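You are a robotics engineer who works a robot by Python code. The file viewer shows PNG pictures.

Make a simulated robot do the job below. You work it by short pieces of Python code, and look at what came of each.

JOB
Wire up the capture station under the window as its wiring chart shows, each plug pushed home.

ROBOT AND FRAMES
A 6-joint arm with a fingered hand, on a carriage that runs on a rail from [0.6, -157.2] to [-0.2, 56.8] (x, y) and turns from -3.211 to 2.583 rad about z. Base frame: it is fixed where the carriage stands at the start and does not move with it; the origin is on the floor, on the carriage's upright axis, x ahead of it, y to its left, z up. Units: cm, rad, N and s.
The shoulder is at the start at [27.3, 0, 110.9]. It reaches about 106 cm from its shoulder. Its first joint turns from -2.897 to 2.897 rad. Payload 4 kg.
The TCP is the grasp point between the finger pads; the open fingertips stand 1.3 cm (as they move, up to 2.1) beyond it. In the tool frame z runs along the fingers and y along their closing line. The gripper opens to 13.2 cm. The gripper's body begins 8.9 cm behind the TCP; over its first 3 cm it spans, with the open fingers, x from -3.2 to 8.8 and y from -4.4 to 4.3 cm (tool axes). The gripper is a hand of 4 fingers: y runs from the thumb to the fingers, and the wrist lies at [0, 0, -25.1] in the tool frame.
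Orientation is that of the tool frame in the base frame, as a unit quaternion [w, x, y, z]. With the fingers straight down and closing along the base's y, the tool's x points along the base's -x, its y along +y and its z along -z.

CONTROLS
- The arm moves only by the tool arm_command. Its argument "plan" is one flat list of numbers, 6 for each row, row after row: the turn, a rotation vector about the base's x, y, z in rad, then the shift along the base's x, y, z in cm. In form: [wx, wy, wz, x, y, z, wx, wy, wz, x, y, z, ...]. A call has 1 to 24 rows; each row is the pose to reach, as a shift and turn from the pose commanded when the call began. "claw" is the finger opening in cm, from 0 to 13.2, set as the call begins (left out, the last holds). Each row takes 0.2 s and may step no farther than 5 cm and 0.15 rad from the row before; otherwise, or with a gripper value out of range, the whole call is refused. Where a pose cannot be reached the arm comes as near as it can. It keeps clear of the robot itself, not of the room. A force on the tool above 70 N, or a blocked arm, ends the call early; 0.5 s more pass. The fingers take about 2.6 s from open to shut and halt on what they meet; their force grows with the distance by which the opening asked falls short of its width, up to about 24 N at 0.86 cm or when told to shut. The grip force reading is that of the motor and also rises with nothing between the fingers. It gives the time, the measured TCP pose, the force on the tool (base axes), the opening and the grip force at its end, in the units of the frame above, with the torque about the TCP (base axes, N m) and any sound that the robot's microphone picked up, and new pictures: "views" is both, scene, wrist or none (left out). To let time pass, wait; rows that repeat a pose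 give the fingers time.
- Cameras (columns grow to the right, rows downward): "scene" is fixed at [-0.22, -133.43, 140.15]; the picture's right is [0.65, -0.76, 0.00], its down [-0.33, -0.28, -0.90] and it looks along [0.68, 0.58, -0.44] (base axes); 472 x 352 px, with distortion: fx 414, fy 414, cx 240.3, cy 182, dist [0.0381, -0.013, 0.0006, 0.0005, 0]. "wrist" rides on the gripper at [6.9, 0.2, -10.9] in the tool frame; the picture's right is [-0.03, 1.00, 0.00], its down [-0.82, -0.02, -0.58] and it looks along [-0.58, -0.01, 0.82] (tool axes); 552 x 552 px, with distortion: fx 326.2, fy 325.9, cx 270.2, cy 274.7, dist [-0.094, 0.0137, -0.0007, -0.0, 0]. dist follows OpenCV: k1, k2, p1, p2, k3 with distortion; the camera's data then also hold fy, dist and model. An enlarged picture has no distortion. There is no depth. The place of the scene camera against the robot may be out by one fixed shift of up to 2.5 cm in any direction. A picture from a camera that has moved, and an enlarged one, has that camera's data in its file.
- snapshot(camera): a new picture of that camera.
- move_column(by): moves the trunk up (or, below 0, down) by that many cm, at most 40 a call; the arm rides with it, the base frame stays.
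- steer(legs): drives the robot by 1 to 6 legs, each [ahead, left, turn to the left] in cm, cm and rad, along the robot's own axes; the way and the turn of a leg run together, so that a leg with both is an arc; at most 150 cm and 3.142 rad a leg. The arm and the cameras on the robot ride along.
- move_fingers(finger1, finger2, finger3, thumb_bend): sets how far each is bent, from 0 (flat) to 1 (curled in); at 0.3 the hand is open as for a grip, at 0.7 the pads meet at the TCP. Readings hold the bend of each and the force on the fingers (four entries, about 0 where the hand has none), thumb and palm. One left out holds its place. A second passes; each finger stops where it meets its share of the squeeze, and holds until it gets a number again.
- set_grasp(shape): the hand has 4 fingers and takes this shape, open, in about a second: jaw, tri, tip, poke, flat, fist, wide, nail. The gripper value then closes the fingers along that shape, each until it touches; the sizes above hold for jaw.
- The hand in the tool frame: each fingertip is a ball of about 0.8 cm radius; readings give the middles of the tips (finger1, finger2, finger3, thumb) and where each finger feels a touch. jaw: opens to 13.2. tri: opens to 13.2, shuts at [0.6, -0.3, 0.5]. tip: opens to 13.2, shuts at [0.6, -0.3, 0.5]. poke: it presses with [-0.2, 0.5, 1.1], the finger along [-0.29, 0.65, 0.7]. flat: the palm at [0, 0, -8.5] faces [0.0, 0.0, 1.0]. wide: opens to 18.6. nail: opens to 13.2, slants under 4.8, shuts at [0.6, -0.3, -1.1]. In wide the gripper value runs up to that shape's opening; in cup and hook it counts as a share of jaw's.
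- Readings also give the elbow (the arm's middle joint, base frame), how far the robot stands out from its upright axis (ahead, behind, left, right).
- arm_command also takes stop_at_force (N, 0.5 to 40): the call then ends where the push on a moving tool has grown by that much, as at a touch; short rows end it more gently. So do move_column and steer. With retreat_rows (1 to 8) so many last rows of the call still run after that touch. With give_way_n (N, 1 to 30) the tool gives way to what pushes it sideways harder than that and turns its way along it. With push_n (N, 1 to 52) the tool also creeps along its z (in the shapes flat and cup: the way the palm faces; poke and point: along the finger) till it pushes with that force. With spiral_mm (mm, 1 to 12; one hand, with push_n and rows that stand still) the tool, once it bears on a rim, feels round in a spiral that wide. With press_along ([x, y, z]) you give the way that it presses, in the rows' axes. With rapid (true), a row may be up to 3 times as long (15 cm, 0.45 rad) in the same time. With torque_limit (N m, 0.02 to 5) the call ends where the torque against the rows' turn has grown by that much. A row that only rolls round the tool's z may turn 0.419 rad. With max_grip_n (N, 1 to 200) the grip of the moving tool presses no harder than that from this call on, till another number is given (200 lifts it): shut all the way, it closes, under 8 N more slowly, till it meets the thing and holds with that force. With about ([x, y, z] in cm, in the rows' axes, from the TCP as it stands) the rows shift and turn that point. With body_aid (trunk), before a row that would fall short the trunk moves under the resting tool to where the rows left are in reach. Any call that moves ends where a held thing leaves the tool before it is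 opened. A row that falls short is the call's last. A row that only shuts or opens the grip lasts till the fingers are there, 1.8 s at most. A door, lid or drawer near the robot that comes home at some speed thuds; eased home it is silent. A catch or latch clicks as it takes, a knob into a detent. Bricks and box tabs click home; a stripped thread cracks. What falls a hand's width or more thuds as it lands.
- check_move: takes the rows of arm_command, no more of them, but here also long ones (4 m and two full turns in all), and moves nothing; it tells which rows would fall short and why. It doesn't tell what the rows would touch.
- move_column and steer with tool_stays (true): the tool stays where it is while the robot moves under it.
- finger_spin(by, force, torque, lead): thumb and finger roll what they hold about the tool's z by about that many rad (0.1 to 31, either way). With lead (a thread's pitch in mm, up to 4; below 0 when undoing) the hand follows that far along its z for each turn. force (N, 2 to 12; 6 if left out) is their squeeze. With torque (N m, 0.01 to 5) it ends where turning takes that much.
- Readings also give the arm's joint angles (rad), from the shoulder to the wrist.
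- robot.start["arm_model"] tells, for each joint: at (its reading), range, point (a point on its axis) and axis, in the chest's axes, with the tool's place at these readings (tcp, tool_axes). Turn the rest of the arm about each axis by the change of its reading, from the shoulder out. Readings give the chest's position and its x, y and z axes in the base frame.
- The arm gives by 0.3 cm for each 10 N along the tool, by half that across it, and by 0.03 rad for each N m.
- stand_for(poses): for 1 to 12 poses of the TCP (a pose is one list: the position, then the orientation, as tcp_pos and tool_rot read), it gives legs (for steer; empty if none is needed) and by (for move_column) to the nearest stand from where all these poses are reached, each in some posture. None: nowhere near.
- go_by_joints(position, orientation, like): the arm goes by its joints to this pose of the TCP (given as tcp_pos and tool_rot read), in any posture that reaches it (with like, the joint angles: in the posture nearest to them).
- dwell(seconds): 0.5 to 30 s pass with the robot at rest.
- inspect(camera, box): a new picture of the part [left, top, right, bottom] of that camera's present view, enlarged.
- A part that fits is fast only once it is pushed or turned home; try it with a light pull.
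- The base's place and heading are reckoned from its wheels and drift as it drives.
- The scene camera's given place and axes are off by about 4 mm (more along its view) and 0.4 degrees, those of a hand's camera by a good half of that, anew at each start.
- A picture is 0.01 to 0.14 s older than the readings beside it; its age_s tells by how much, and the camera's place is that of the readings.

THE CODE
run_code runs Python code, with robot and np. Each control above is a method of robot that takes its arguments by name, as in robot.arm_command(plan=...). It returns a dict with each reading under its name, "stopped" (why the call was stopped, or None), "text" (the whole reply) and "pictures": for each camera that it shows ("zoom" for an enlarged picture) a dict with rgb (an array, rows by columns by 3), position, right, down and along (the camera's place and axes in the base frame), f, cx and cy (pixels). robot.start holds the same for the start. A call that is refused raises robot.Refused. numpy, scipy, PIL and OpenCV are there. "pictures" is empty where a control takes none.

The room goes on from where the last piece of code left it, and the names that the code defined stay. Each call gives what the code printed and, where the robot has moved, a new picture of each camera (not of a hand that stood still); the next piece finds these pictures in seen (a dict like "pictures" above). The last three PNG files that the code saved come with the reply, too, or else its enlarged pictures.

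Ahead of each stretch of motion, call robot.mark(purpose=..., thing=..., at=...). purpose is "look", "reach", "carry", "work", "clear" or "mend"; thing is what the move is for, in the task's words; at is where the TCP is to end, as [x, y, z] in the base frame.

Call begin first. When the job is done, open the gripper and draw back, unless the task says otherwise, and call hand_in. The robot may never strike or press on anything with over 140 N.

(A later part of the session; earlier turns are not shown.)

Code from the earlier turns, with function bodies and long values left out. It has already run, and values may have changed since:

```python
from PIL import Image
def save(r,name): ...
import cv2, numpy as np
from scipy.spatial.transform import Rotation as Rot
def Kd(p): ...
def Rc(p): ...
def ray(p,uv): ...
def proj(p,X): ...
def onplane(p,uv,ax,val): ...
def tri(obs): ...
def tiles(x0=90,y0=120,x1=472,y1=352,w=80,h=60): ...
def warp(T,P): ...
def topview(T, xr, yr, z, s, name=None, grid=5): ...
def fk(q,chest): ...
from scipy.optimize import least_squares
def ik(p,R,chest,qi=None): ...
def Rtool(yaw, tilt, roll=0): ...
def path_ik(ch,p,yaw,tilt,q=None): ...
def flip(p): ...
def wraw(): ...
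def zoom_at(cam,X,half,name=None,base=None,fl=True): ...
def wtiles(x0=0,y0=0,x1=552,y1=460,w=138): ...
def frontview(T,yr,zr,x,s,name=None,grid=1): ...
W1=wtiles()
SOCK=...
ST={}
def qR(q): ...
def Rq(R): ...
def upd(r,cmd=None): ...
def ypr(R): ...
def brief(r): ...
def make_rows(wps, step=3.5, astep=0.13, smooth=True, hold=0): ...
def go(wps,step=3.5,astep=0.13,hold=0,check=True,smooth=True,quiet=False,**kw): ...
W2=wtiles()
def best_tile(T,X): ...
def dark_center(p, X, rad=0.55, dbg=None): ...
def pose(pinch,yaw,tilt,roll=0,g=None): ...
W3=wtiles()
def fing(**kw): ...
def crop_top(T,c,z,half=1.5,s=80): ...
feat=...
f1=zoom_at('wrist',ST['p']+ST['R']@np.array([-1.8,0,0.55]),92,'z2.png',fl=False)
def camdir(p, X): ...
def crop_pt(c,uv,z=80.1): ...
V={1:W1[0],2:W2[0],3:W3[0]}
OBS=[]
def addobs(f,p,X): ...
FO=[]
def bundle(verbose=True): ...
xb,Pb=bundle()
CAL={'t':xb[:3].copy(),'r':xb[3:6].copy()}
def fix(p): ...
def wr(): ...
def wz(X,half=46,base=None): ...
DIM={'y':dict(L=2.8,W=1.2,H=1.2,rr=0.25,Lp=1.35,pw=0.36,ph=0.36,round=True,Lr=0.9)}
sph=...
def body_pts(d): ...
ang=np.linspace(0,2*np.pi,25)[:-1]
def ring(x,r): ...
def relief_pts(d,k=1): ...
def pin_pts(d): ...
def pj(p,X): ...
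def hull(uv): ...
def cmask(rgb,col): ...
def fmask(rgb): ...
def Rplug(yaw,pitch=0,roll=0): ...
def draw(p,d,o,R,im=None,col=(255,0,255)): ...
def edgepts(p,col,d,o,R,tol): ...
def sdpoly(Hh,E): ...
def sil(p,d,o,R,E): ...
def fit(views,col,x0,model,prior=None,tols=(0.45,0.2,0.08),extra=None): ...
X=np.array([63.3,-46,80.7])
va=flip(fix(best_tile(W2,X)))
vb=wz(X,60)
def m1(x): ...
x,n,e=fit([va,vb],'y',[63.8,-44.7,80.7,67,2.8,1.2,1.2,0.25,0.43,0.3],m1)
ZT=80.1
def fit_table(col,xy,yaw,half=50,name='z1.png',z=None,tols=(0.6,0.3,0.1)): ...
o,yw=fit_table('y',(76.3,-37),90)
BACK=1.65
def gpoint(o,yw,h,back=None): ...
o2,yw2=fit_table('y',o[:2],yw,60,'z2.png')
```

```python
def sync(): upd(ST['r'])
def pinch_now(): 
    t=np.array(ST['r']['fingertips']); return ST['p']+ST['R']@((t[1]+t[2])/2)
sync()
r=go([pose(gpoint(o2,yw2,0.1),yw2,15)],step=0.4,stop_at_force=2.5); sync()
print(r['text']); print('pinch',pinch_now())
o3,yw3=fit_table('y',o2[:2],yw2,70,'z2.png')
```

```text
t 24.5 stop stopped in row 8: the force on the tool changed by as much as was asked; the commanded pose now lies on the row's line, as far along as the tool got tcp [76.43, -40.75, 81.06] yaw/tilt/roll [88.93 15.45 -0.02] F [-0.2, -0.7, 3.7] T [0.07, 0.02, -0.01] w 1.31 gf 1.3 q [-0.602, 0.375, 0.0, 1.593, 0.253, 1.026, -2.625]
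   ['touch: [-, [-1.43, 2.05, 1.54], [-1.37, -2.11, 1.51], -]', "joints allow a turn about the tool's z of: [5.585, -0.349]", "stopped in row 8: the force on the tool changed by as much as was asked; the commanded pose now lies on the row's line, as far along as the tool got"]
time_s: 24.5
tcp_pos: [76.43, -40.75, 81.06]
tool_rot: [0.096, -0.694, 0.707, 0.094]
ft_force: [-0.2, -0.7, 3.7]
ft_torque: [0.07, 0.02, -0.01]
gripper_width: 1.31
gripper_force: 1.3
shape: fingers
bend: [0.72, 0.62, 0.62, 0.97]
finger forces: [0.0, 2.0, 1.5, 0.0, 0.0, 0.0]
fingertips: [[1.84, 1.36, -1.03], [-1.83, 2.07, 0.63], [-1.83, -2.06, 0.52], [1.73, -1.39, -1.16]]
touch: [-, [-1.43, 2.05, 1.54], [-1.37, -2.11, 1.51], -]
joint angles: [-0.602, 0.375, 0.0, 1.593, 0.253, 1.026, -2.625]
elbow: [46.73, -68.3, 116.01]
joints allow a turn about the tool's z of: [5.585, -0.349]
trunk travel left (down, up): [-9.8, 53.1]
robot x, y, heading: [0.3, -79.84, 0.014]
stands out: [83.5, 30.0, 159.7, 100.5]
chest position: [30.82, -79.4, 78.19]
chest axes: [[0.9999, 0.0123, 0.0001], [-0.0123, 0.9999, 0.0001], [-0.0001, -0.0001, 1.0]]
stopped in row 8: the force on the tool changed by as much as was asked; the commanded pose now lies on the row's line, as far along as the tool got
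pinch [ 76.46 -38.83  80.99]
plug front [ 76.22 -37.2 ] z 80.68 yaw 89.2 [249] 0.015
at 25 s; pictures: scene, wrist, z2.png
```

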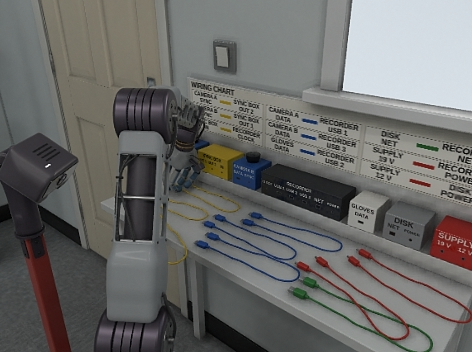

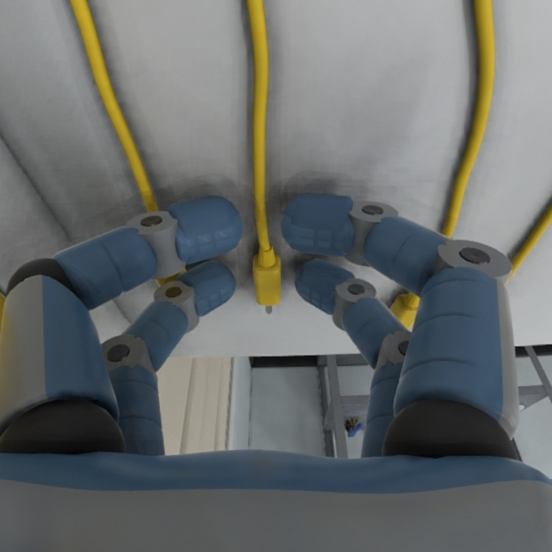

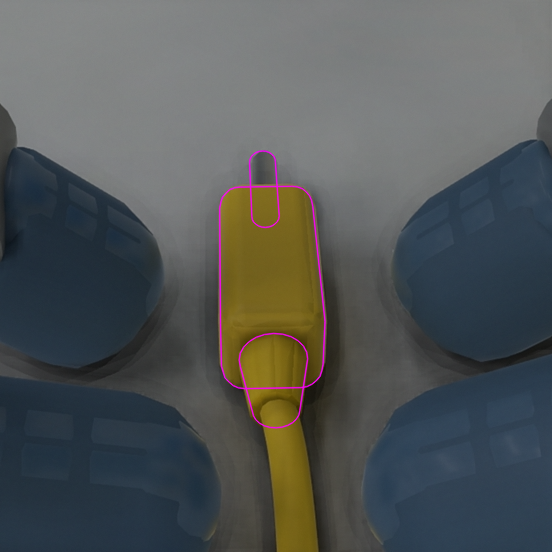

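```python
ZT=80.0
r=fing(finger2=0.72,finger3=0.72); sync(); print(r['text'])
p=wz(o3+np.array([0,-1.2,0]),70); Image.fromarray(draw(p,DIM['y'],o3,Rplug(yw3))).save('z2.png')
```

```text
t 25.5 bend [0.72, 0.68, 0.67, 0.52] tips [[1.84, 1.36, -1.03], [-1.79, 1.23, 0.48], [-1.82, -1.33, 0.47], [1.73, -1.39, -1.16]] ff [0.0, 2.7, 2.0, 0.0, 0.1, 0.1] gf 1.8 F [-0.42, 0.01, 2.4] stop None
time_s: 25.5
tcp_pos: [76.43, -40.57, 81.02]
tool_rot: [0.095, -0.694, 0.707, 0.093]
ft_force: [-0.7, 0.3, 1.2]
mean force: [-0.42, 0.01, 2.4]
ft_torque: [-0.01, 0.01, -0.01]
gripper_width: 1.31
gripper_force: 1.8
shape: fingers
bend: [0.72, 0.68, 0.67, 0.52]
finger forces: [0.0, 2.7, 2.0, 0.0, 0.1, 0.1]
fingertips: [[1.84, 1.36, -1.03], [-1.79, 1.23, 0.48], [-1.82, -1.33, 0.47], [1.73, -1.39, -1.16]]
touch: [-, [-1.69, 0.72, 0.93], [-1.69, -0.82, 0.73], -]
joint angles: [-0.604, 0.379, 0.0, 1.59, 0.251, 1.026, -2.621]
elbow: [46.7, -67.9, 116.2]
trunk travel left (down, up): [-9.8, 53.1]
robot x, y, heading: [0.3, -79.84, 0.014]
stands out: [83.6, 30.0, 159.7, 100.5]
chest position: [30.82, -79.4, 78.19]
chest axes: [[0.9999, 0.0124, 0.0], [-0.0124, 0.9999, 0.0], [0.0, 0.0, 1.0]]
at 26 s; pictures: scene, wrist, z2.png
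```

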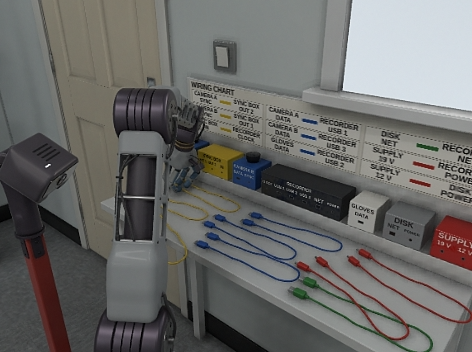

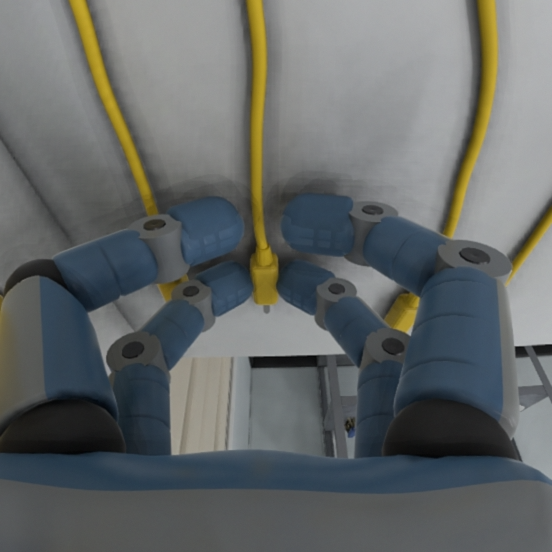

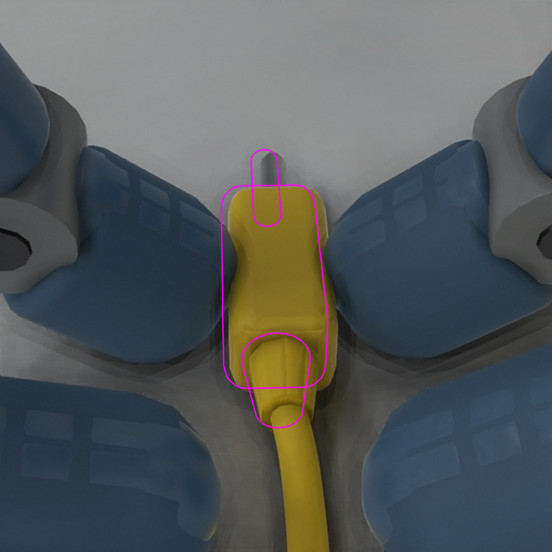

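```python
r=fing(finger2=0.8,finger3=0.8); sync(); print(r['text'])
p=wz(o3+np.array([0,-1.2,0]),70); Image.fromarray(draw(p,DIM['y'],o3,Rplug(yw3))).save('z2.png')
```

```text
t 26.4 bend [0.72, 0.68, 0.68, 0.96] tips [[1.84, 1.36, -1.03], [-1.74, 1.11, 0.49], [-1.75, -1.16, 0.42], [1.73, -1.39, -1.16]] ff [0.0, 7.1, 6.7, 0.0, 0.0, 0.1] gf 6.8 F [-0.16, 0.3, 0.35] stop None
time_s: 26.4
tcp_pos: [76.44, -40.57, 80.98]
tool_rot: [0.095, -0.694, 0.707, 0.093]
ft_force: [0.2, 0.8, -0.3]
mean force: [-0.16, 0.3, 0.35]
ft_torque: [-0.03, 0.0, 0.03]
gripper_width: 1.32
gripper_force: 6.8
shape: fingers
bend: [0.72, 0.68, 0.68, 0.96]
finger forces: [0.0, 7.1, 6.7, 0.0, 0.0, 0.1]
fingertips: [[1.84, 1.36, -1.03], [-1.74, 1.11, 0.49], [-1.75, -1.16, 0.42], [1.73, -1.39, -1.16]]
touch: [-, [-1.79, 0.61, 0.5], [-1.75, -0.65, 0.49], -]
joint angles: [-0.604, 0.379, 0.0, 1.59, 0.251, 1.026, -2.621]
elbow: [46.7, -67.9, 116.2]
trunk travel left (down, up): [-9.8, 53.1]
robot x, y, heading: [0.3, -79.84, 0.014]
stands out: [83.5, 30.0, 159.7, 100.5]
chest position: [30.82, -79.4, 78.19]
chest axes: [[0.9999, 0.0124, 0.0], [-0.0124, 0.9999, 0.0], [0.0, 0.0, 1.0]]
at 26 s; pictures: scene, wrist, z2.png
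```

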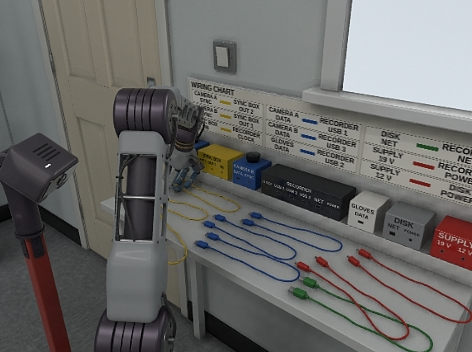

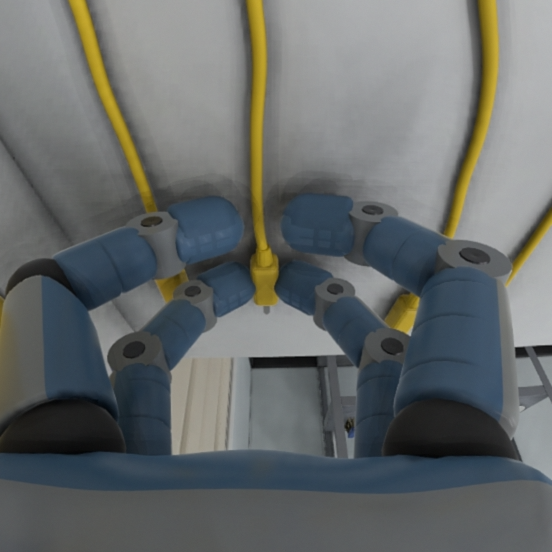

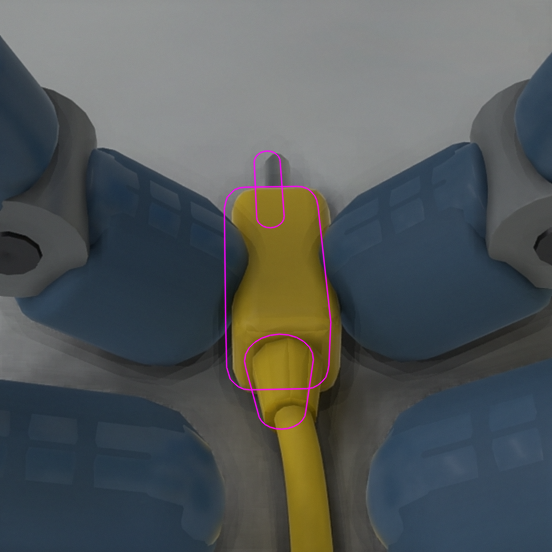

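```python
r=fing(finger2=0.92,finger3=0.92); sync(); print([l for l in r['text'].split('\n') if l.startswith('touch')])
HAND={}
def to_hand(o,R): return ST['R'].T@(o-ST['p']),ST['R'].T@R
def fit_hand(col,half=62,name='z1.png',prior=(0.3,0.15,0.15,6,8,6),tols=(0.35,0.15,0.08)):
    d=DIM[col]; oh,Rh=HAND['o'],HAND['R']
    o0=ST['p']+ST['R']@oh; R0=ST['R']@Rh; piv=np.array([-HAND.get('back',BACK),0,0])
    p=wz(o0+R0@[-1.0,0,0],half)
    def m(x):
        R=R0@Rplug(*x[3:]); return d,o0+R0@(piv+x[:3])-R@piv,R
    x,n,e=fit([p],col,np.zeros(6),m,prior=prior,tols=tols)
    _,o,R=m(x)
    if name: Image.fromarray(draw(p,d,o,R)).save(name)
    e_=Rot.from_matrix(R).as_euler('ZYX',degrees=True)
    print('in hand: change',x,'n',n,'err',round(e,3),'| tip',o+R@[d['Lp'],0,0],'yaw,pitch,roll',e_*[1,-1,1])
    return o,R,p
HAND['o'],HAND['R']=to_hand(o3+[0.1,0,-0.1],Rplug(yw3))
o,R,p=fit_hand('y')
```

```text
t 27.3 bend [0.72, 0.68, 0.68, 0.96] tips [[1.84, 1.36, -1.03], [-1.74, 1.11, 0.49], [-1.75, -1.16, 0.42], [1.73, -1.39, -1.16]] ff [0.0, 7.4, 7.2, 0.0, 0.1, 0.1] gf 6.9 F [-0.04, -0.03, -0.01] stop None
['touch: [-, [-1.84, 0.59, 0.44], [-1.83, -0.67, 0.54], -]']
in hand: change [ 0.01 -0.01  0.02 -0.31  1.67 -0.56] n [183] err 0.018 | tip [ 76.36 -35.83  80.69] yaw,pitch,roll [88.93  1.67 -0.56]
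at 27 s; pictures: scene, wrist, z1.png
```

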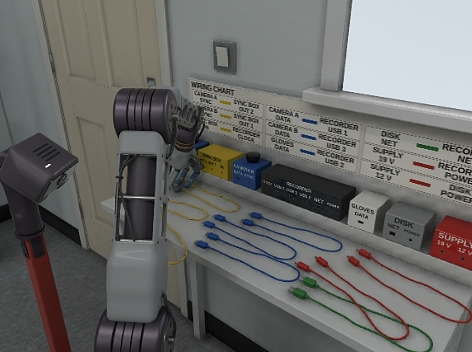

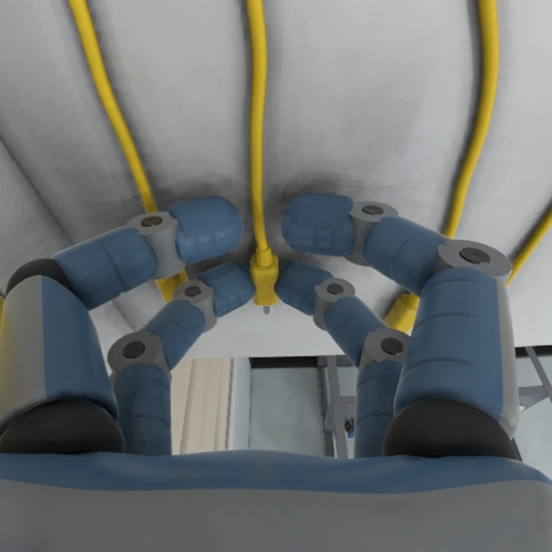

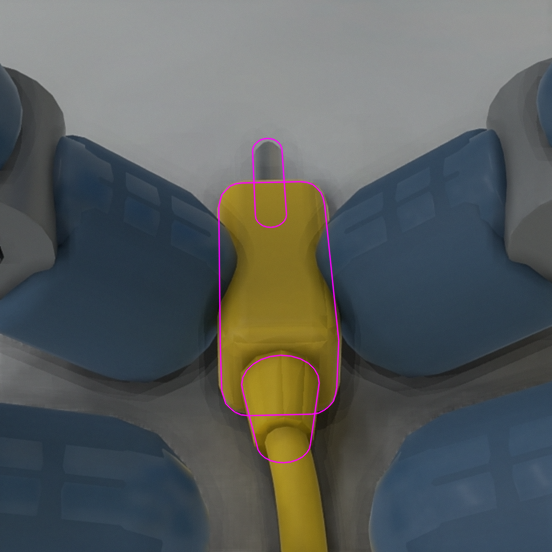

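```python
HAND['o'],HAND['R']=to_hand(o,Rplug(yw3))
XF=84.75; ZS=86.3
SOCK.update({'OUT1':-43.58,'OUT2':-47.77,'IN':-51.97,'B_SYNC':-62.8,'B_DATA':-58.6,'A_SYNC':-36.78,'A_DATA':-32.58})
def tcp_for(tip,col,Rp=None):
    Rp=np.eye(3) if Rp is None else Rp
    o=np.array(tip,float)-Rp@[DIM[col]['Lp'],0,0]; R=Rp@HAND['R'].T
    return o-R@HAND['o'],R
robot.mark(purpose='carry',thing='yellow plug to SYNC BOX OUT 2',at=list(tcp_for((XF+1.37,SOCK['OUT2'],ZS),'y')[0]))
r=go([(ST['p']+[-0.3,-0.5,3.5],ST['R']),pose((76.5,-44,87),45,15),tcp_for((XF-2,SOCK['OUT2'],ZS),'y')],step=2.2,astep=0.11); sync()
print(r['finger forces'])
o,R,p=fit_hand('y',75)
```

```text
t 31.0 stop None tcp [77.82, -47.88, 86.72] yaw/tilt/roll [-0.36 14.7  -0.07] F [-0.1, -0.1, -0.5] T [-0.02, 0.0, 0.03] w 1.32 gf 7.3 q [-0.649, 0.25, 0.0, 1.625, -0.183, 1.072, -0.831]
   ['touch: [-, [-1.82, 0.71, 0.42], [-1.79, -0.52, 0.55], -]', "joints allow a turn about the tool's z of: [3.84, -2.094]"]
[0.1, 7.3, 7.3, 0.0, 0.0, 0.1]
in hand: change [ 0.29 -0.07  0.01  0.21  2.55 -0.39] n [113] err 0.019 | tip [ 82.85 -47.79  86.49] yaw,pitch,roll [ 0.17  1.97 -0.43]
at 31 s; pictures: scene, wrist, z1.png
```

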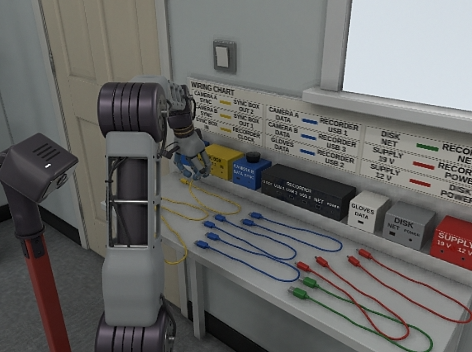

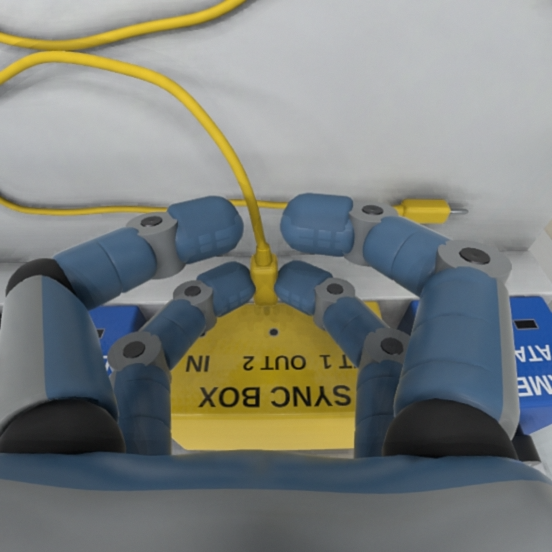

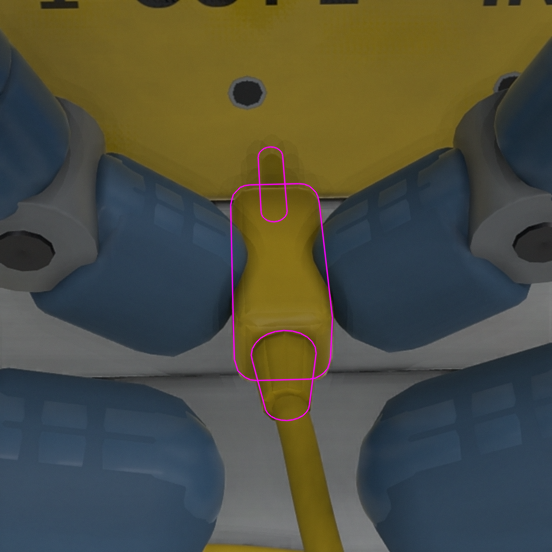

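```python
def enh(rgb,g=1.8):
    f=rgb.astype(float); m=cv2.GaussianBlur(f,(0,0),25); return np.clip(m*1.25+(f-m)*g*1.25,0,255).astype(np.uint8)
def held(): return ST['p']+ST['R']@HAND['o'],ST['R']@HAND['R']
X=onplane(p,(247,93),0,XF); uv,Xn,sz=dark_center(p,X,0.6); print(Xn,sz)
def addfixed(f,p,uv):
    # p: a corrected (maybe flipped) picture
    o,v=ray(p,uv); n=p['nom']; c=fix(n); d=Rot.from_rotvec(CAL['r']).as_matrix().T@(Rc(c)@v)
    OBS.append((f,np.array(n['position']),Rc(n),d))
addfixed('OUT2',p,uv)
pa=wz((XF,SOCK['A_DATA'],ZS),46); X=onplane(pa,proj(pa,(XF,SOCK['A_DATA'],ZS)),0,XF); uv,Xa,sz=dark_center(pa,X,1.0); print('A_DATA',Xa,sz)
def bundle(verbose=True):
    names=sorted({o[0] for o in OBS}); socks=[n for n in names if n in SOCK]; oth=[n for n in names if n not in SOCK]
    x0=np.r_[np.zeros(6),85,86,80.1,[SOCK[n] for n in socks],np.array([feat[n] for n in oth]).ravel()]
    def pts(x):
        P={n:np.array([x[6],x[9+i],x[7]]) for i,n in enumerate(socks)}
        for i,n in enumerate(oth): P[n]=np.r_[x[9+len(socks)+2*i:9+len(socks)+2*i+2],x[8]]
        return P
    def f(x):
        dR=Rot.from_rotvec(x[3:6]).as_matrix(); P=pts(x); res=[x[:3]/0.3,x[3:6]/0.006,[(x[8]-80.58)/0.05]]
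        for n,o,Rm,d in OBS:
            c=Rm@(P[n]-o)-x[:3]; dd=dR@d; res.append(np.cross(c,dd)/(0.04+0.002*np.linalg.norm(c)))
        for c,d in FO: res.append(np.cross(c-x[:3],dR@d)/0.06)
        return np.concatenate(res)
    s=least_squares(f,x0); sd=np.sqrt(np.diag(np.linalg.inv(s.jac.T@s.jac)))
    if verbose:
        print('t',s.x[:3],'r mrad',s.x[3:6]*1e3,'plane x, sock z, axis z',s.x[6:9],'cost',s.cost); print('sd',sd[:3],sd[3:6]*1e3,sd[6:9]); print(pts(s.x)); print(s.fun[7:].reshape(-1,3).T)
    return s.x,pts(s.x)
xb,Pb=bundle()
oo,RR=held(); p=wz(oo+[0.3,0,0],46)
Image.fromarray(np.hstack([enh(p['rgb']),draw(p,DIM['y'],oo,RR,enh(p['rgb']))])).save('z1.png')
print(oo+RR@[1.37,0,0])
```

```text
[ 84.75 -47.5   86.38] [0.47 0.46]
A_DATA [ 84.75 -32.54  86.32] [1.34 0.57]
t [ 0.37  0.2  -0.08] r mrad [-0.19  0.01 -4.66] plane x, sock z, axis z [84.87 86.16 80.59] cost 4.690010386076435
sd [0.06 0.06 0.13] [3.37 3.01 2.92] [0.15 0.14 0.05]
{'B_SYNC': array([ 84.87, -62.66,  86.16]), 'OUT1': array([ 84.87, -43.34,  86.16]), 'OUT2': array([ 84.87, -47.51,  86.16]), 'y1r_rear': array([ 80.65, -40.69,  80.59]), 'y3f_tip': array([ 60.25, -41.69,  80.59]), 'y3r_rear': array([ 62.39, -47.96,  80.59]), 'y3r_tip': array([ 64.33, -43.39,  80.59])}
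[[-0.1   0.43 -0.2  -0.24  0.27 -0.29  0.13 -0.27 -0.17  0.26 -0.14 -0.21 -0.43  0.52 -0.07  0.45  0.17 -0.61  0.37  0.2 ]
 [ 0.37 -0.2  -0.03  0.28 -0.47  0.27 -0.29  0.13  0.34 -0.4   0.19  0.39 -0.53 -0.42  0.76 -0.73  0.4   0.59 -0.11 -0.55]
 [ 0.26 -0.33  0.1   0.35 -0.49  0.46 -0.27  0.26  0.17 -0.08  0.02  0.06 -0.45  0.01  0.09  0.02  0.3  -0.09 -0.01  0.02]]
[ 82.56 -47.73  86.34]
at 31 s; pictures: z1.png
```

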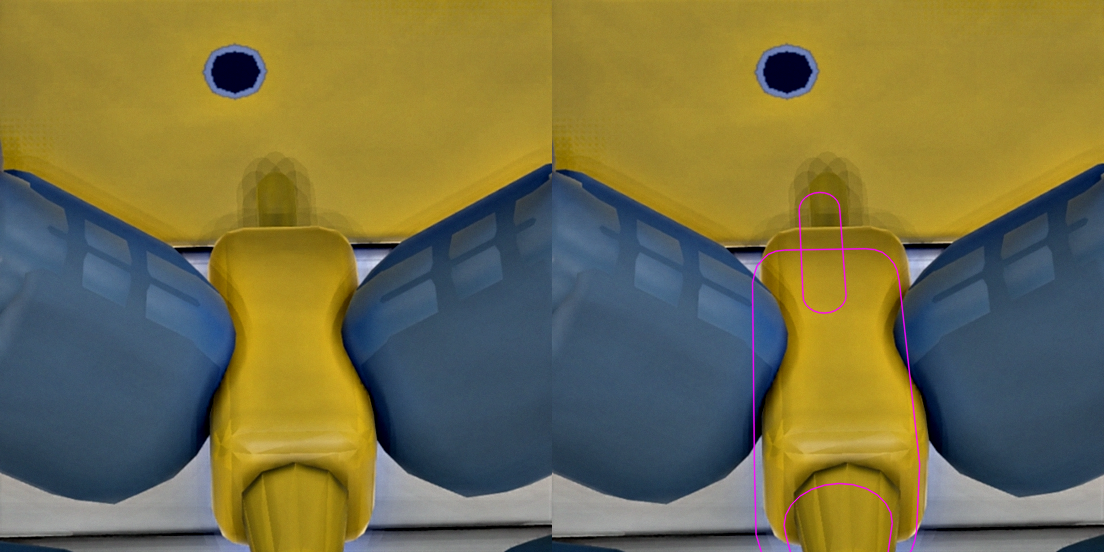

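```python
w0=robot.start['pictures']['wrist']; R0=qR(robot.start['tool_rot'])
MT=R0.T@(w0['position']-np.array(robot.start['tcp_pos'])); MR=Rc(w0)@R0
u_,_,vt=np.linalg.svd(MR); MR=u_@vt
print(MT,MR)
w=wraw(); print(ST['R'].T@(w['position']-ST['p']), Rc(w)@ST['R'])
def toolpose(w):
    R=Rc(w).T@MR; u_,_,vt=np.linalg.svd(R); R=u_@vt; return w['position']-R@MT,R
print(toolpose(w)[0],ST['p'],ypr(toolpose(w)[1]),ypr(ST['R']))
for i in range(3): print(wraw()['position'])
```

```text
[  6.76   0.19 -10.95] [[-0.03  1.    0.  ]
 [-0.82 -0.02 -0.58]
 [-0.58 -0.02  0.82]]
[  6.78   0.14 -10.72] [[-0.02  1.   -0.  ]
 [-0.81 -0.02 -0.58]
 [-0.58 -0.01  0.81]]
[ 77.88 -47.9   86.52] [ 77.82 -47.88  86.72] [-0.27 14.85  0.04] [-0.36 14.7  -0.07]
[ 68.54 -47.67  95.37]
[ 68.54 -47.67  95.37]
[ 68.54 -47.67  95.37]
at 31 s; pictures: none, as the robot has not moved
```

```python
MT=np.array([6.9,0.2,-10.9]); M2=Rc(w)@ST['R']; u_,_,vt=np.linalg.svd(MR+M2); MR=u_@vt
def look():
    w=wraw(); ST['w']=fix(w); ST['p'],ST['R']=toolpose(w); ST['cp'],ST['cR']=ST['p'].copy(),ST['R'].copy(); return ST['w']
tp,tR=toolpose(f1); FO=[]
for uv,t in (((240,97),(1.785,-0.015,-1.095)),((253,261),(-1.795,0.025,0.56))):
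    o_,v=ray(f1,uv); FO.append((Rc(f1)@(tp+tR@np.array(t)-o_),Rc(f1)@v))
xb,Pb=bundle(); CAL={'t':xb[:3].copy(),'r':xb[3:6].copy()}
from scipy.ndimage import map_coordinates
def resample(Hh,ds):
    A=Hh;B=np.roll(Hh,-1,0);L=np.linalg.norm(B-A,axis=1);c=np.r_[0,np.cumsum(L)];s=np.arange(0,c[-1],ds)
    i=np.minimum(np.searchsorted(c,s,side='right')-1,len(A)-1);P=A[i]+(B-A)[i]*((s-c[i])/np.maximum(L[i],1e-9))[:,None]
    T=np.roll(P,-1,0)-np.roll(P,1,0);N=np.c_[T[:,1],-T[:,0]];N/=np.linalg.norm(N,axis=1)[:,None]
    N*=np.sign(((P-P.mean(0))*N).sum(1))[:,None]; return P,N
def rapid(p,x0,model,prior,tols=(0.3,0.15,0.06,0.04),pin=False,col=None):
    lab=cv2.GaussianBlur(cv2.cvtColor(p['rgb'],cv2.COLOR_RGB2LAB).astype(np.float32),(0,0),1.2)
    fm=cv2.dilate(cv2.morphologyEx(fmask(p['rgb']).astype(np.uint8),cv2.MORPH_OPEN,np.ones((9,9))),np.ones((11,11)))
    x=np.array(x0,float); h,w=fm.shape
    for tol in tols:
        d,o,R=model(x); sc=p['f']/((o-p['position'])@p['along'])
        Hb=hull(pj(p,body_pts(d)@R.T+o)); Hr=hull(pj(p,relief_pts(d)@R.T+o)); Hp=hull(pj(p,pin_pts(d)@R.T+o))
        sets=[]
        P,N=resample(Hb,4); k=sdpoly(Hr,P)>4; sets.append((body_pts,P[k],N[k]))
        P,N=resample(Hr,4); a=pj(p,np.array([[-d['L']-d['Lr']*0.8,0,0],[0,0,0]])@R.T+o); k=(sdpoly(Hb,P)>4)&((P-a[0])@(a[1]-a[0])>0); sets.append((relief_pts,P[k],N[k]))
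        if pin:
            P,N=resample(Hp,4); k=sdpoly(Hb,P)>4; sets.append((pin_pts,P[k],N[k]))
        S=[]
        for fn,P,N in sets:
            if len(P)==0: continue
            t=np.arange(-tol*sc-1,tol*sc+1.01,0.5); Q=P[:,None]+N[:,None]*t[None,:,None]
            Lv=np.stack([map_coordinates(lab[...,c],[Q[...,1],Q[...,0]],order=1,mode='nearest') for c in range(3)],-1)
            g=np.linalg.norm(np.gradient(Lv,axis=1),axis=2)*2
            bad=map_coordinates(fm,[Q[...,1],Q[...,0]],order=0,mode='constant',cval=1)>0; g[bad]=0
            gs=np.minimum(g,4)+0.05*g; gs=gs*np.exp(-0.5*(t/(tol*sc))**2)
            j=gs.argmax(1); E=Q[np.arange(len(P)),j]; gm=g[np.arange(len(P)),j]
            # climb to the local top of the gradient
            for _ in range(8):
                jj=np.clip(j[:,None]+[-1,0,1],0,len(t)-1); j=jj[np.arange(len(P)),np.take_along_axis(g,jj,1).argmax(1)]
            E=Q[np.arange(len(P)),j]
            k=(gm>1.0)&(bad.mean(1)<0.3); 
            if k.any(): S.append((fn,E[k]))
        def f(x):
            d,o,R=model(x); c=tol*3
            q=np.concatenate([sdpoly(hull(pj(p,fn(d)@R.T+o)),E) for fn,E in S])/sc/0.1
            return np.r_[np.sign(q)*np.sqrt(c*c*np.log1p((q/c)**2)),(x-np.array(x0))/np.array(prior)*0.5]
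        s=least_squares(f,x,x_scale='jac',max_nfev=20); x=s.x
    return x,np.vstack([E for _,E in S]),float(np.sqrt(np.mean(s.fun**2))*0.1)
def fit_hand(col,half=62,name='z1.png',prior=(0.2,0.15,0.15,4,5,5),tols=(0.25,0.12,0.06,0.04),keep=True,pin=False):
    look(); d=DIM[col]; o0,R0=held(); piv=np.array([-HAND.get('back',BACK),0,0])
    p=wz(o0+R0@[-0.3,0,0],half,ST['w'])
    def m(x):
        R=R0@Rplug(*x[3:]); return d,o0+R0@(piv+x[:3])-R@piv,R
    x,E,e=rapid(p,np.zeros(6),m,prior,tols,pin)
    _,o,R=m(x)
    if name:
        im=draw(p,d,o,R,enh(p['rgb'],1.4))
        for u,v in E: im[int(v+.5),int(u+.5)]=(0,255,0)
        Image.fromarray(np.hstack([enh(p['rgb'],1.4),im])).save(name)
    e_=Rot.from_matrix(R).as_euler('ZYX',degrees=True)
    print('in hand: change',x,'n',len(E),'err',round(e,3),'| tip',o+R@[d['Lp'],0,0],'yaw,pitch,roll',e_*[1,-1,1])
    if keep: HAND['o'],HAND['R']=to_hand(o,R)
    return o,R,p
o,R,p=fit_hand('y',70,keep=False)
XF,ZS=xb[6],xb[7]
uv,Xn,sz=dark_center(p,np.array([XF,-47.5,ZS]),0.6); print('socket',Xn,sz)
```

```text
t [ 0.23  0.09 -0.13] r mrad [-2.49 -0.78 -1.41] plane x, sock z, axis z [84.99 86.07 80.57] cost 3.5034307971174847
sd [0.06 0.06 0.13] [3.37 3.01 2.92] [0.15 0.14 0.05]
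{'B_SYNC': array([ 84.99, -62.82,  86.07]), 'OUT1': array([ 84.99, -43.45,  86.07]), 'OUT2': array([ 84.99, -47.65,  86.07]), 'y1r_rear': array([ 80.77, -40.8 ,  80.57]), 'y3f_tip': array([ 60.35, -41.73,  80.57]), 'y3r_rear': array([ 62.48, -48.03,  80.57]), 'y3r_tip': array([ 64.43, -43.45,  80.57])}
[[-0.11  0.74 -0.33 -0.22  0.62 -0.48  0.4  -0.38 -0.31  0.41 -0.13 -0.29  0.01  0.28 -0.23  0.28 -0.15 -0.01  0.23 -0.11]
 [ 0.34 -0.06 -0.27  0.23 -0.36 -0.01 -0.18 -0.1   0.4  -0.3   0.15  0.63 -0.46 -0.53  0.41 -0.64  0.4   0.15  0.3  -0.04]
 [ 0.25 -0.42  0.06  0.31 -0.59  0.38 -0.4   0.25  0.3  -0.09  0.01  0.09 -0.15  0.01 -0.07  0.    0.05 -0.03  0.05 -0.  ]]
in hand: change [ 0.02 -0.21  0.05 -0.18 -0.44 -0.58] n 77 err 0.01 | tip [ 82.75 -47.99  86.25] yaw,pitch,roll [-0.18 -0.95 -0.57]
socket [ 84.99 -47.69  86.11] [0.49 0.46]
at 31 s; pictures: z1.png
```

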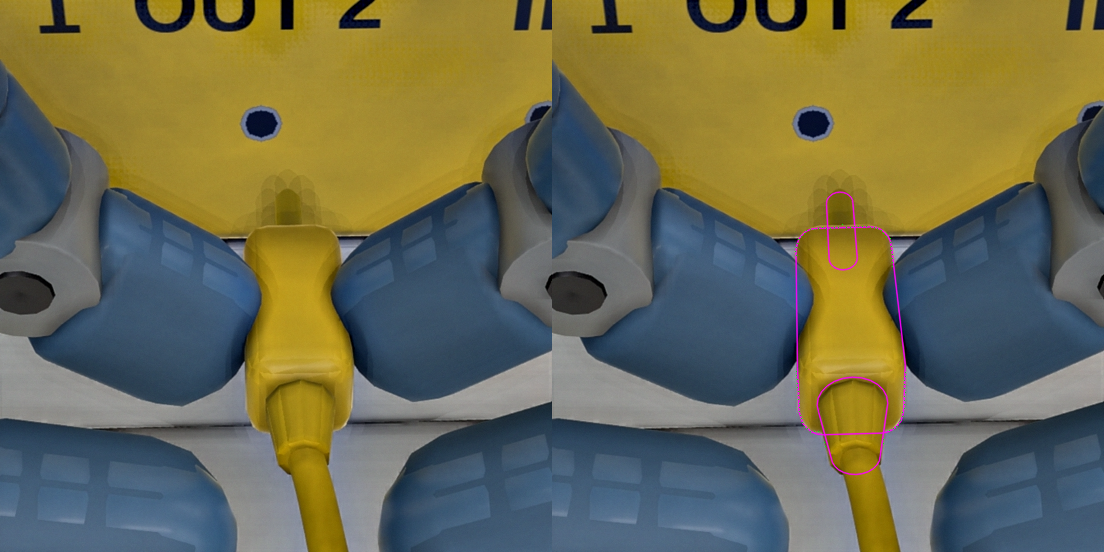

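```python
XF=85.0; ZS=86.08
HAND['o'],HAND['R']=to_hand(o,R)
def Rkeep(R,k=1.0): 
    e=Rot.from_matrix(R).as_euler('ZYX',degrees=True); return Rot.from_euler('ZYX',[0,0,e[2]],degrees=True).as_matrix()
S=np.array([XF,Xn[1],Xn[2]])
r=go([tcp_for(S+[-0.45,0,0],'y',Rkeep(R))],step=0.8,hold=1)
o,R,p=fit_hand('y',55)
uv,Xn,sz=dark_center(p,S,0.5); print('socket',Xn,sz)
```

```text
t 32.0 stop None tcp [79.69, -47.84, 86.53] yaw/tilt/roll [-0.21 15.98  0.15] F [-0.4, 1.3, 0.5] T [0.04, 0.04, -0.03] w 1.32 gf 7.0 q [-0.635, 0.276, 0.0, 1.595, -0.188, 1.054, -0.843]
   ['touch: [-, [-1.8, 0.59, 0.42], [-1.83, -0.62, 0.49], -]', "joints allow a turn about the tool's z of: [3.84, -2.094]"]
in hand: change [-0.    0.    0.03 -0.1   0.33  0.24] n 106 err 0.007 | tip [ 84.53 -47.8   86.25] yaw,pitch,roll [-0.18  0.46 -0.06]
socket [ 85.   -47.68  86.18] [0.47 0.44]
at 32 s; pictures: scene, wrist, z1.png
```

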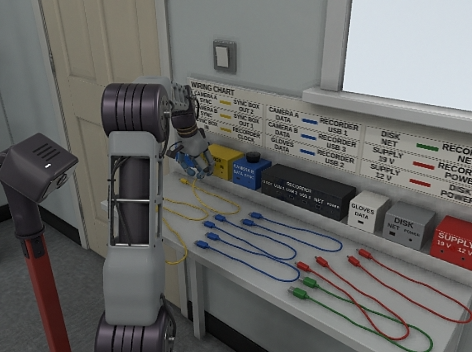

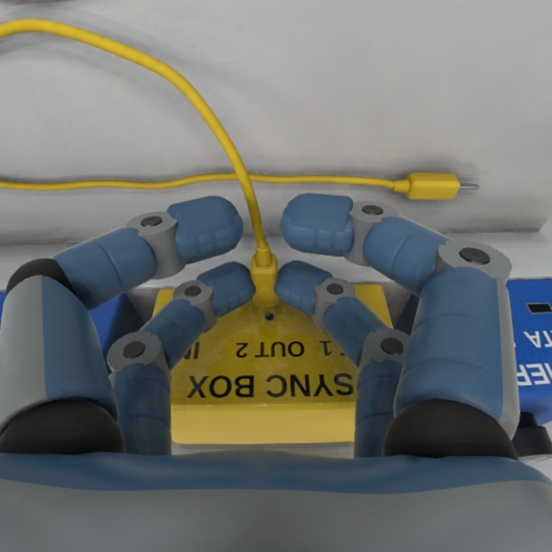

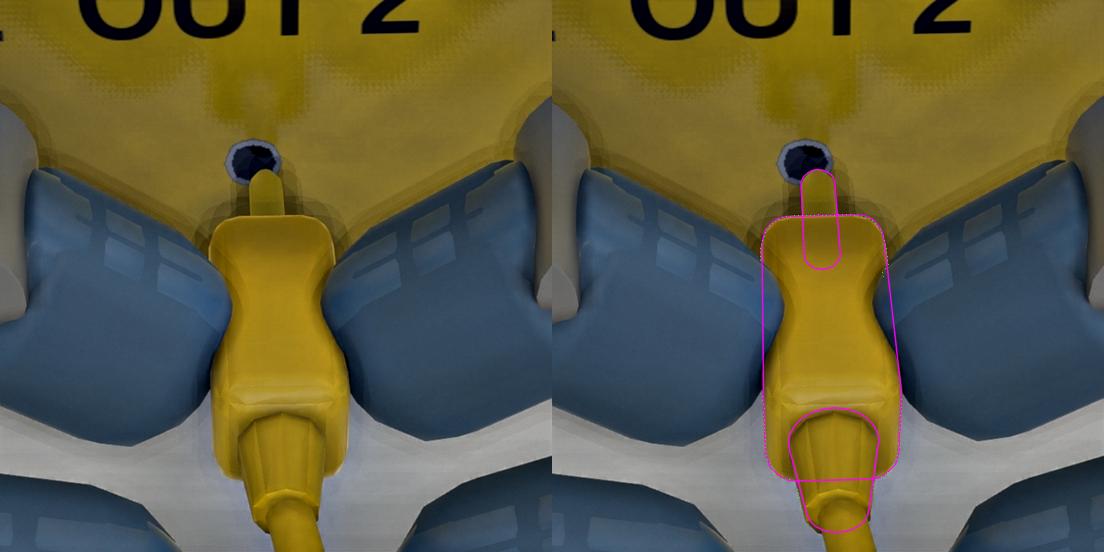

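```python
def rows_abs(ps):
    return [float(x) for p_,R_ in ps for x in np.r_[Rot.from_matrix(R_@ST['cR'].T).as_rotvec(),np.array(p_)-ST['cp']]]
def push(S,col,depths,Rp,force,**kw):
    r=robot.arm_command(plan=rows_abs([tcp_for(S+[dd,0,0],col,Rp) for dd in depths]),stop_at_force=force,**kw); upd(r); brief(r); print('   ff',r['finger forces'],'mean',r.get('mean force')); return r
S=np.array([XF,Xn[1],Xn[2]-0.03])
robot.mark(purpose='work',thing='push the yellow plug into SYNC BOX OUT 2',at=list(tcp_for(S+[1.37,0,0],'y')[0]))
r=push(S,'y',[-0.3,-0.15,0.05,0.3,0.6,0.9,1.2,1.45],Rkeep(R),4)
o,R,p=fit_hand('y',55,keep=False)
```

```text
t 33.7 stop stopped in row 6: the force on the tool changed by as much as was asked; the commanded pose now lies on the row's line, as far along as the tool got tcp [80.56, -47.58, 86.23] yaw/tilt/roll [-0.24 15.52 -0.08] F [2.0, 0.6, 0.4] T [0.01, 0.0, 0.02] w 1.34 gf 7.6 q [-0.627, 0.297, 0.0, 1.567, -0.187, 1.066, -0.855]
   ['touch: [-, [-1.86, 0.62, 0.52], [-1.8, -0.61, 0.56], -]', "joints allow a turn about the tool's z of: [3.84, -2.094]", "stopped in row 6: the force on the tool changed by as much as was asked; the commanded pose now lies on the row's line, as far along as the tool got"]
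   ff [0.0, 8.0, 7.5, 0.0, 0.1, 0.0] mean None
in hand: change [0.02 0.   0.03 1.12 1.89 0.01] n 110 err 0.008 | tip [ 85.39 -47.77  86.24] yaw,pitch,roll [ 0.97  2.09 -0.34]
at 34 s; pictures: scene, wrist, z1.png
```

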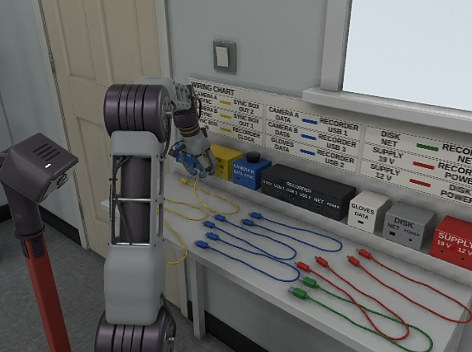

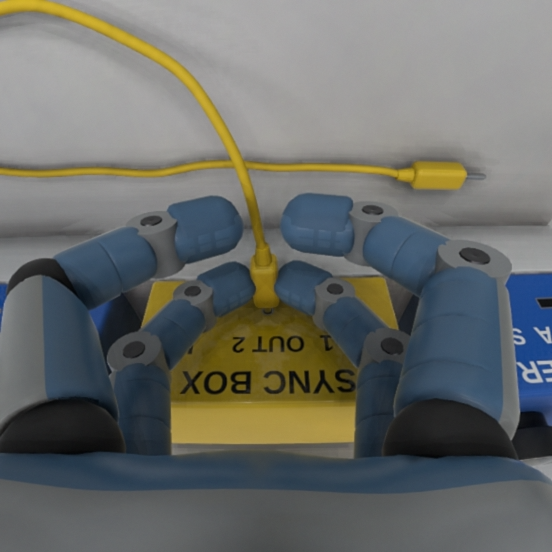

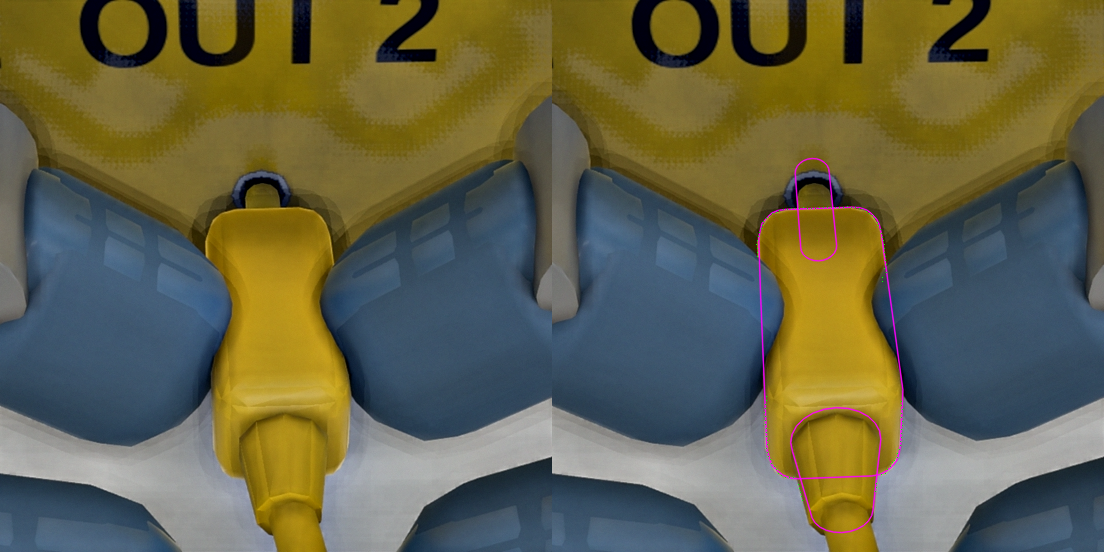

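```python
def shift(ds,**kw):
    r=robot.arm_command(plan=[float(x) for d_ in ds for x in (0,0,0,*d_)],**kw); upd(r); brief(r); print('   ff',r['finger forces'],'mean',r.get('mean force')); return r
r=shift([(k,0,0) for k in (0.25,0.5,0.75,1.0,1.2,1.4,1.4,1.4)],stop_at_force=14)
o,R,p=fit_hand('y',55,keep=False)
```

```text
t 35.5 stop None tcp [81.82, -47.52, 86.25] yaw/tilt/roll [-0.24 15.4  -0.08] F [-2.6, 0.3, 0.3] T [0.01, -0.01, 0.01] w 1.34 gf 6.3 q [-0.613, 0.323, 0.0, 1.531, -0.182, 1.077, -0.871]
   ['mean force: [-3.7, -0.06, 0.37]', 'touch: [-, [-1.89, 0.48, 0.41], [-1.86, -0.77, 0.38], -]', "joints allow a turn about the tool's z of: [3.84, -2.094]"]
   ff [0.1, 6.6, 6.3, 0.0, 0.0, 0.0] mean [-3.7, -0.06, 0.37]
in hand: change [-0.44 -0.03 -0.06  1.73  8.5   2.43] n 92 err 0.018 | tip [ 86.1  -47.68  86.58] yaw,pitch,roll [1.63 8.52 2.07]
at 36 s; pictures: scene, wrist, z1.png
```

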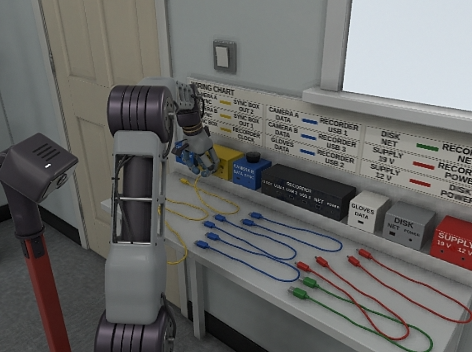

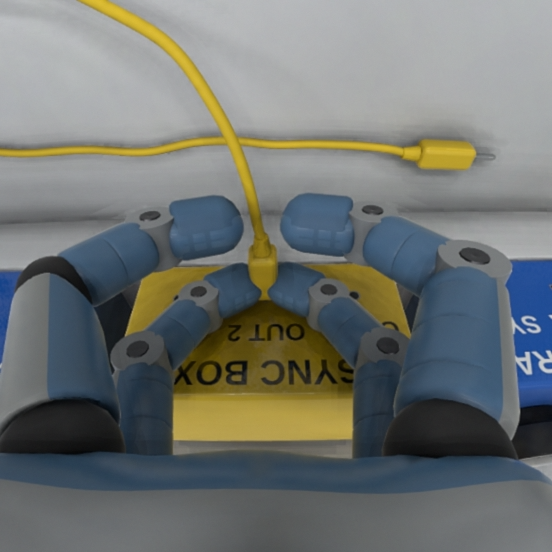

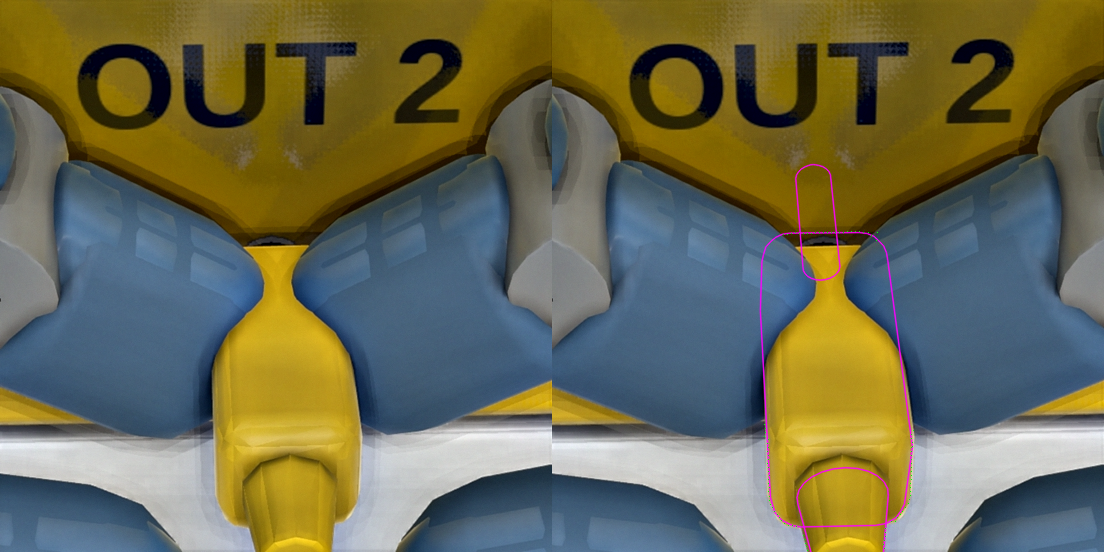

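```python
def fit_seated(col,S,gap0=0.3,half=55,name='z1.png',roll=0,prior=(0.5,0.05,0.04,1.5,1.0,5),tols=(0.3,0.12,0.06,0.04),p=None):
    d=DIM[col]
    if p is None: look(); p=wz(S+[-1.2,0,0],half,ST['w'])
    m=lambda x:(d,S+[-x[0],x[1],x[2]],Rplug(*x[3:]))
    x,E,e=rapid(p,[gap0,0,0,0,0,roll],m,prior,tols)
    if name:
        im=draw(p,*m(x),enh(p['rgb'],1.4))
        for u,v in E: im[int(v+.5),int(u+.5)]=(0,255,0)
        Image.fromarray(np.hstack([enh(p['rgb'],1.4),im])).save(name)
    print('seated: gap,dy,dz,yaw,pitch,roll',x,len(E),round(e,3)); return x
S=np.array([85,-47.7,86.12])
x=fit_seated('y',S,0.4)
r=fing(finger2=0.635,finger3=0.635); look()
x=fit_seated('y',S,x[0],name='z2.png')
```

```text
seated: gap,dy,dz,yaw,pitch,roll [ 0.26 -0.03  0.01  1.52 -0.    2.02] 81 0.014
t 37.4 bend [0.72, 0.63, 0.63, 0.55] tips [[1.84, 1.36, -1.03], [-1.85, 1.89, 0.49], [-1.76, -1.96, 0.49], [1.73, -1.39, -1.16]] ff [0.0, 0.0, 0.1, 0.1, 0.1, 0.0] gf 0.1 F [-0.22, 0.17, -0.08] stop None
seated: gap,dy,dz,yaw,pitch,roll [ 0.19 -0.05  0.03  1.21  0.36  4.73] 179 0.013
at 37 s; pictures: scene, wrist, z1.png, z2.png
```

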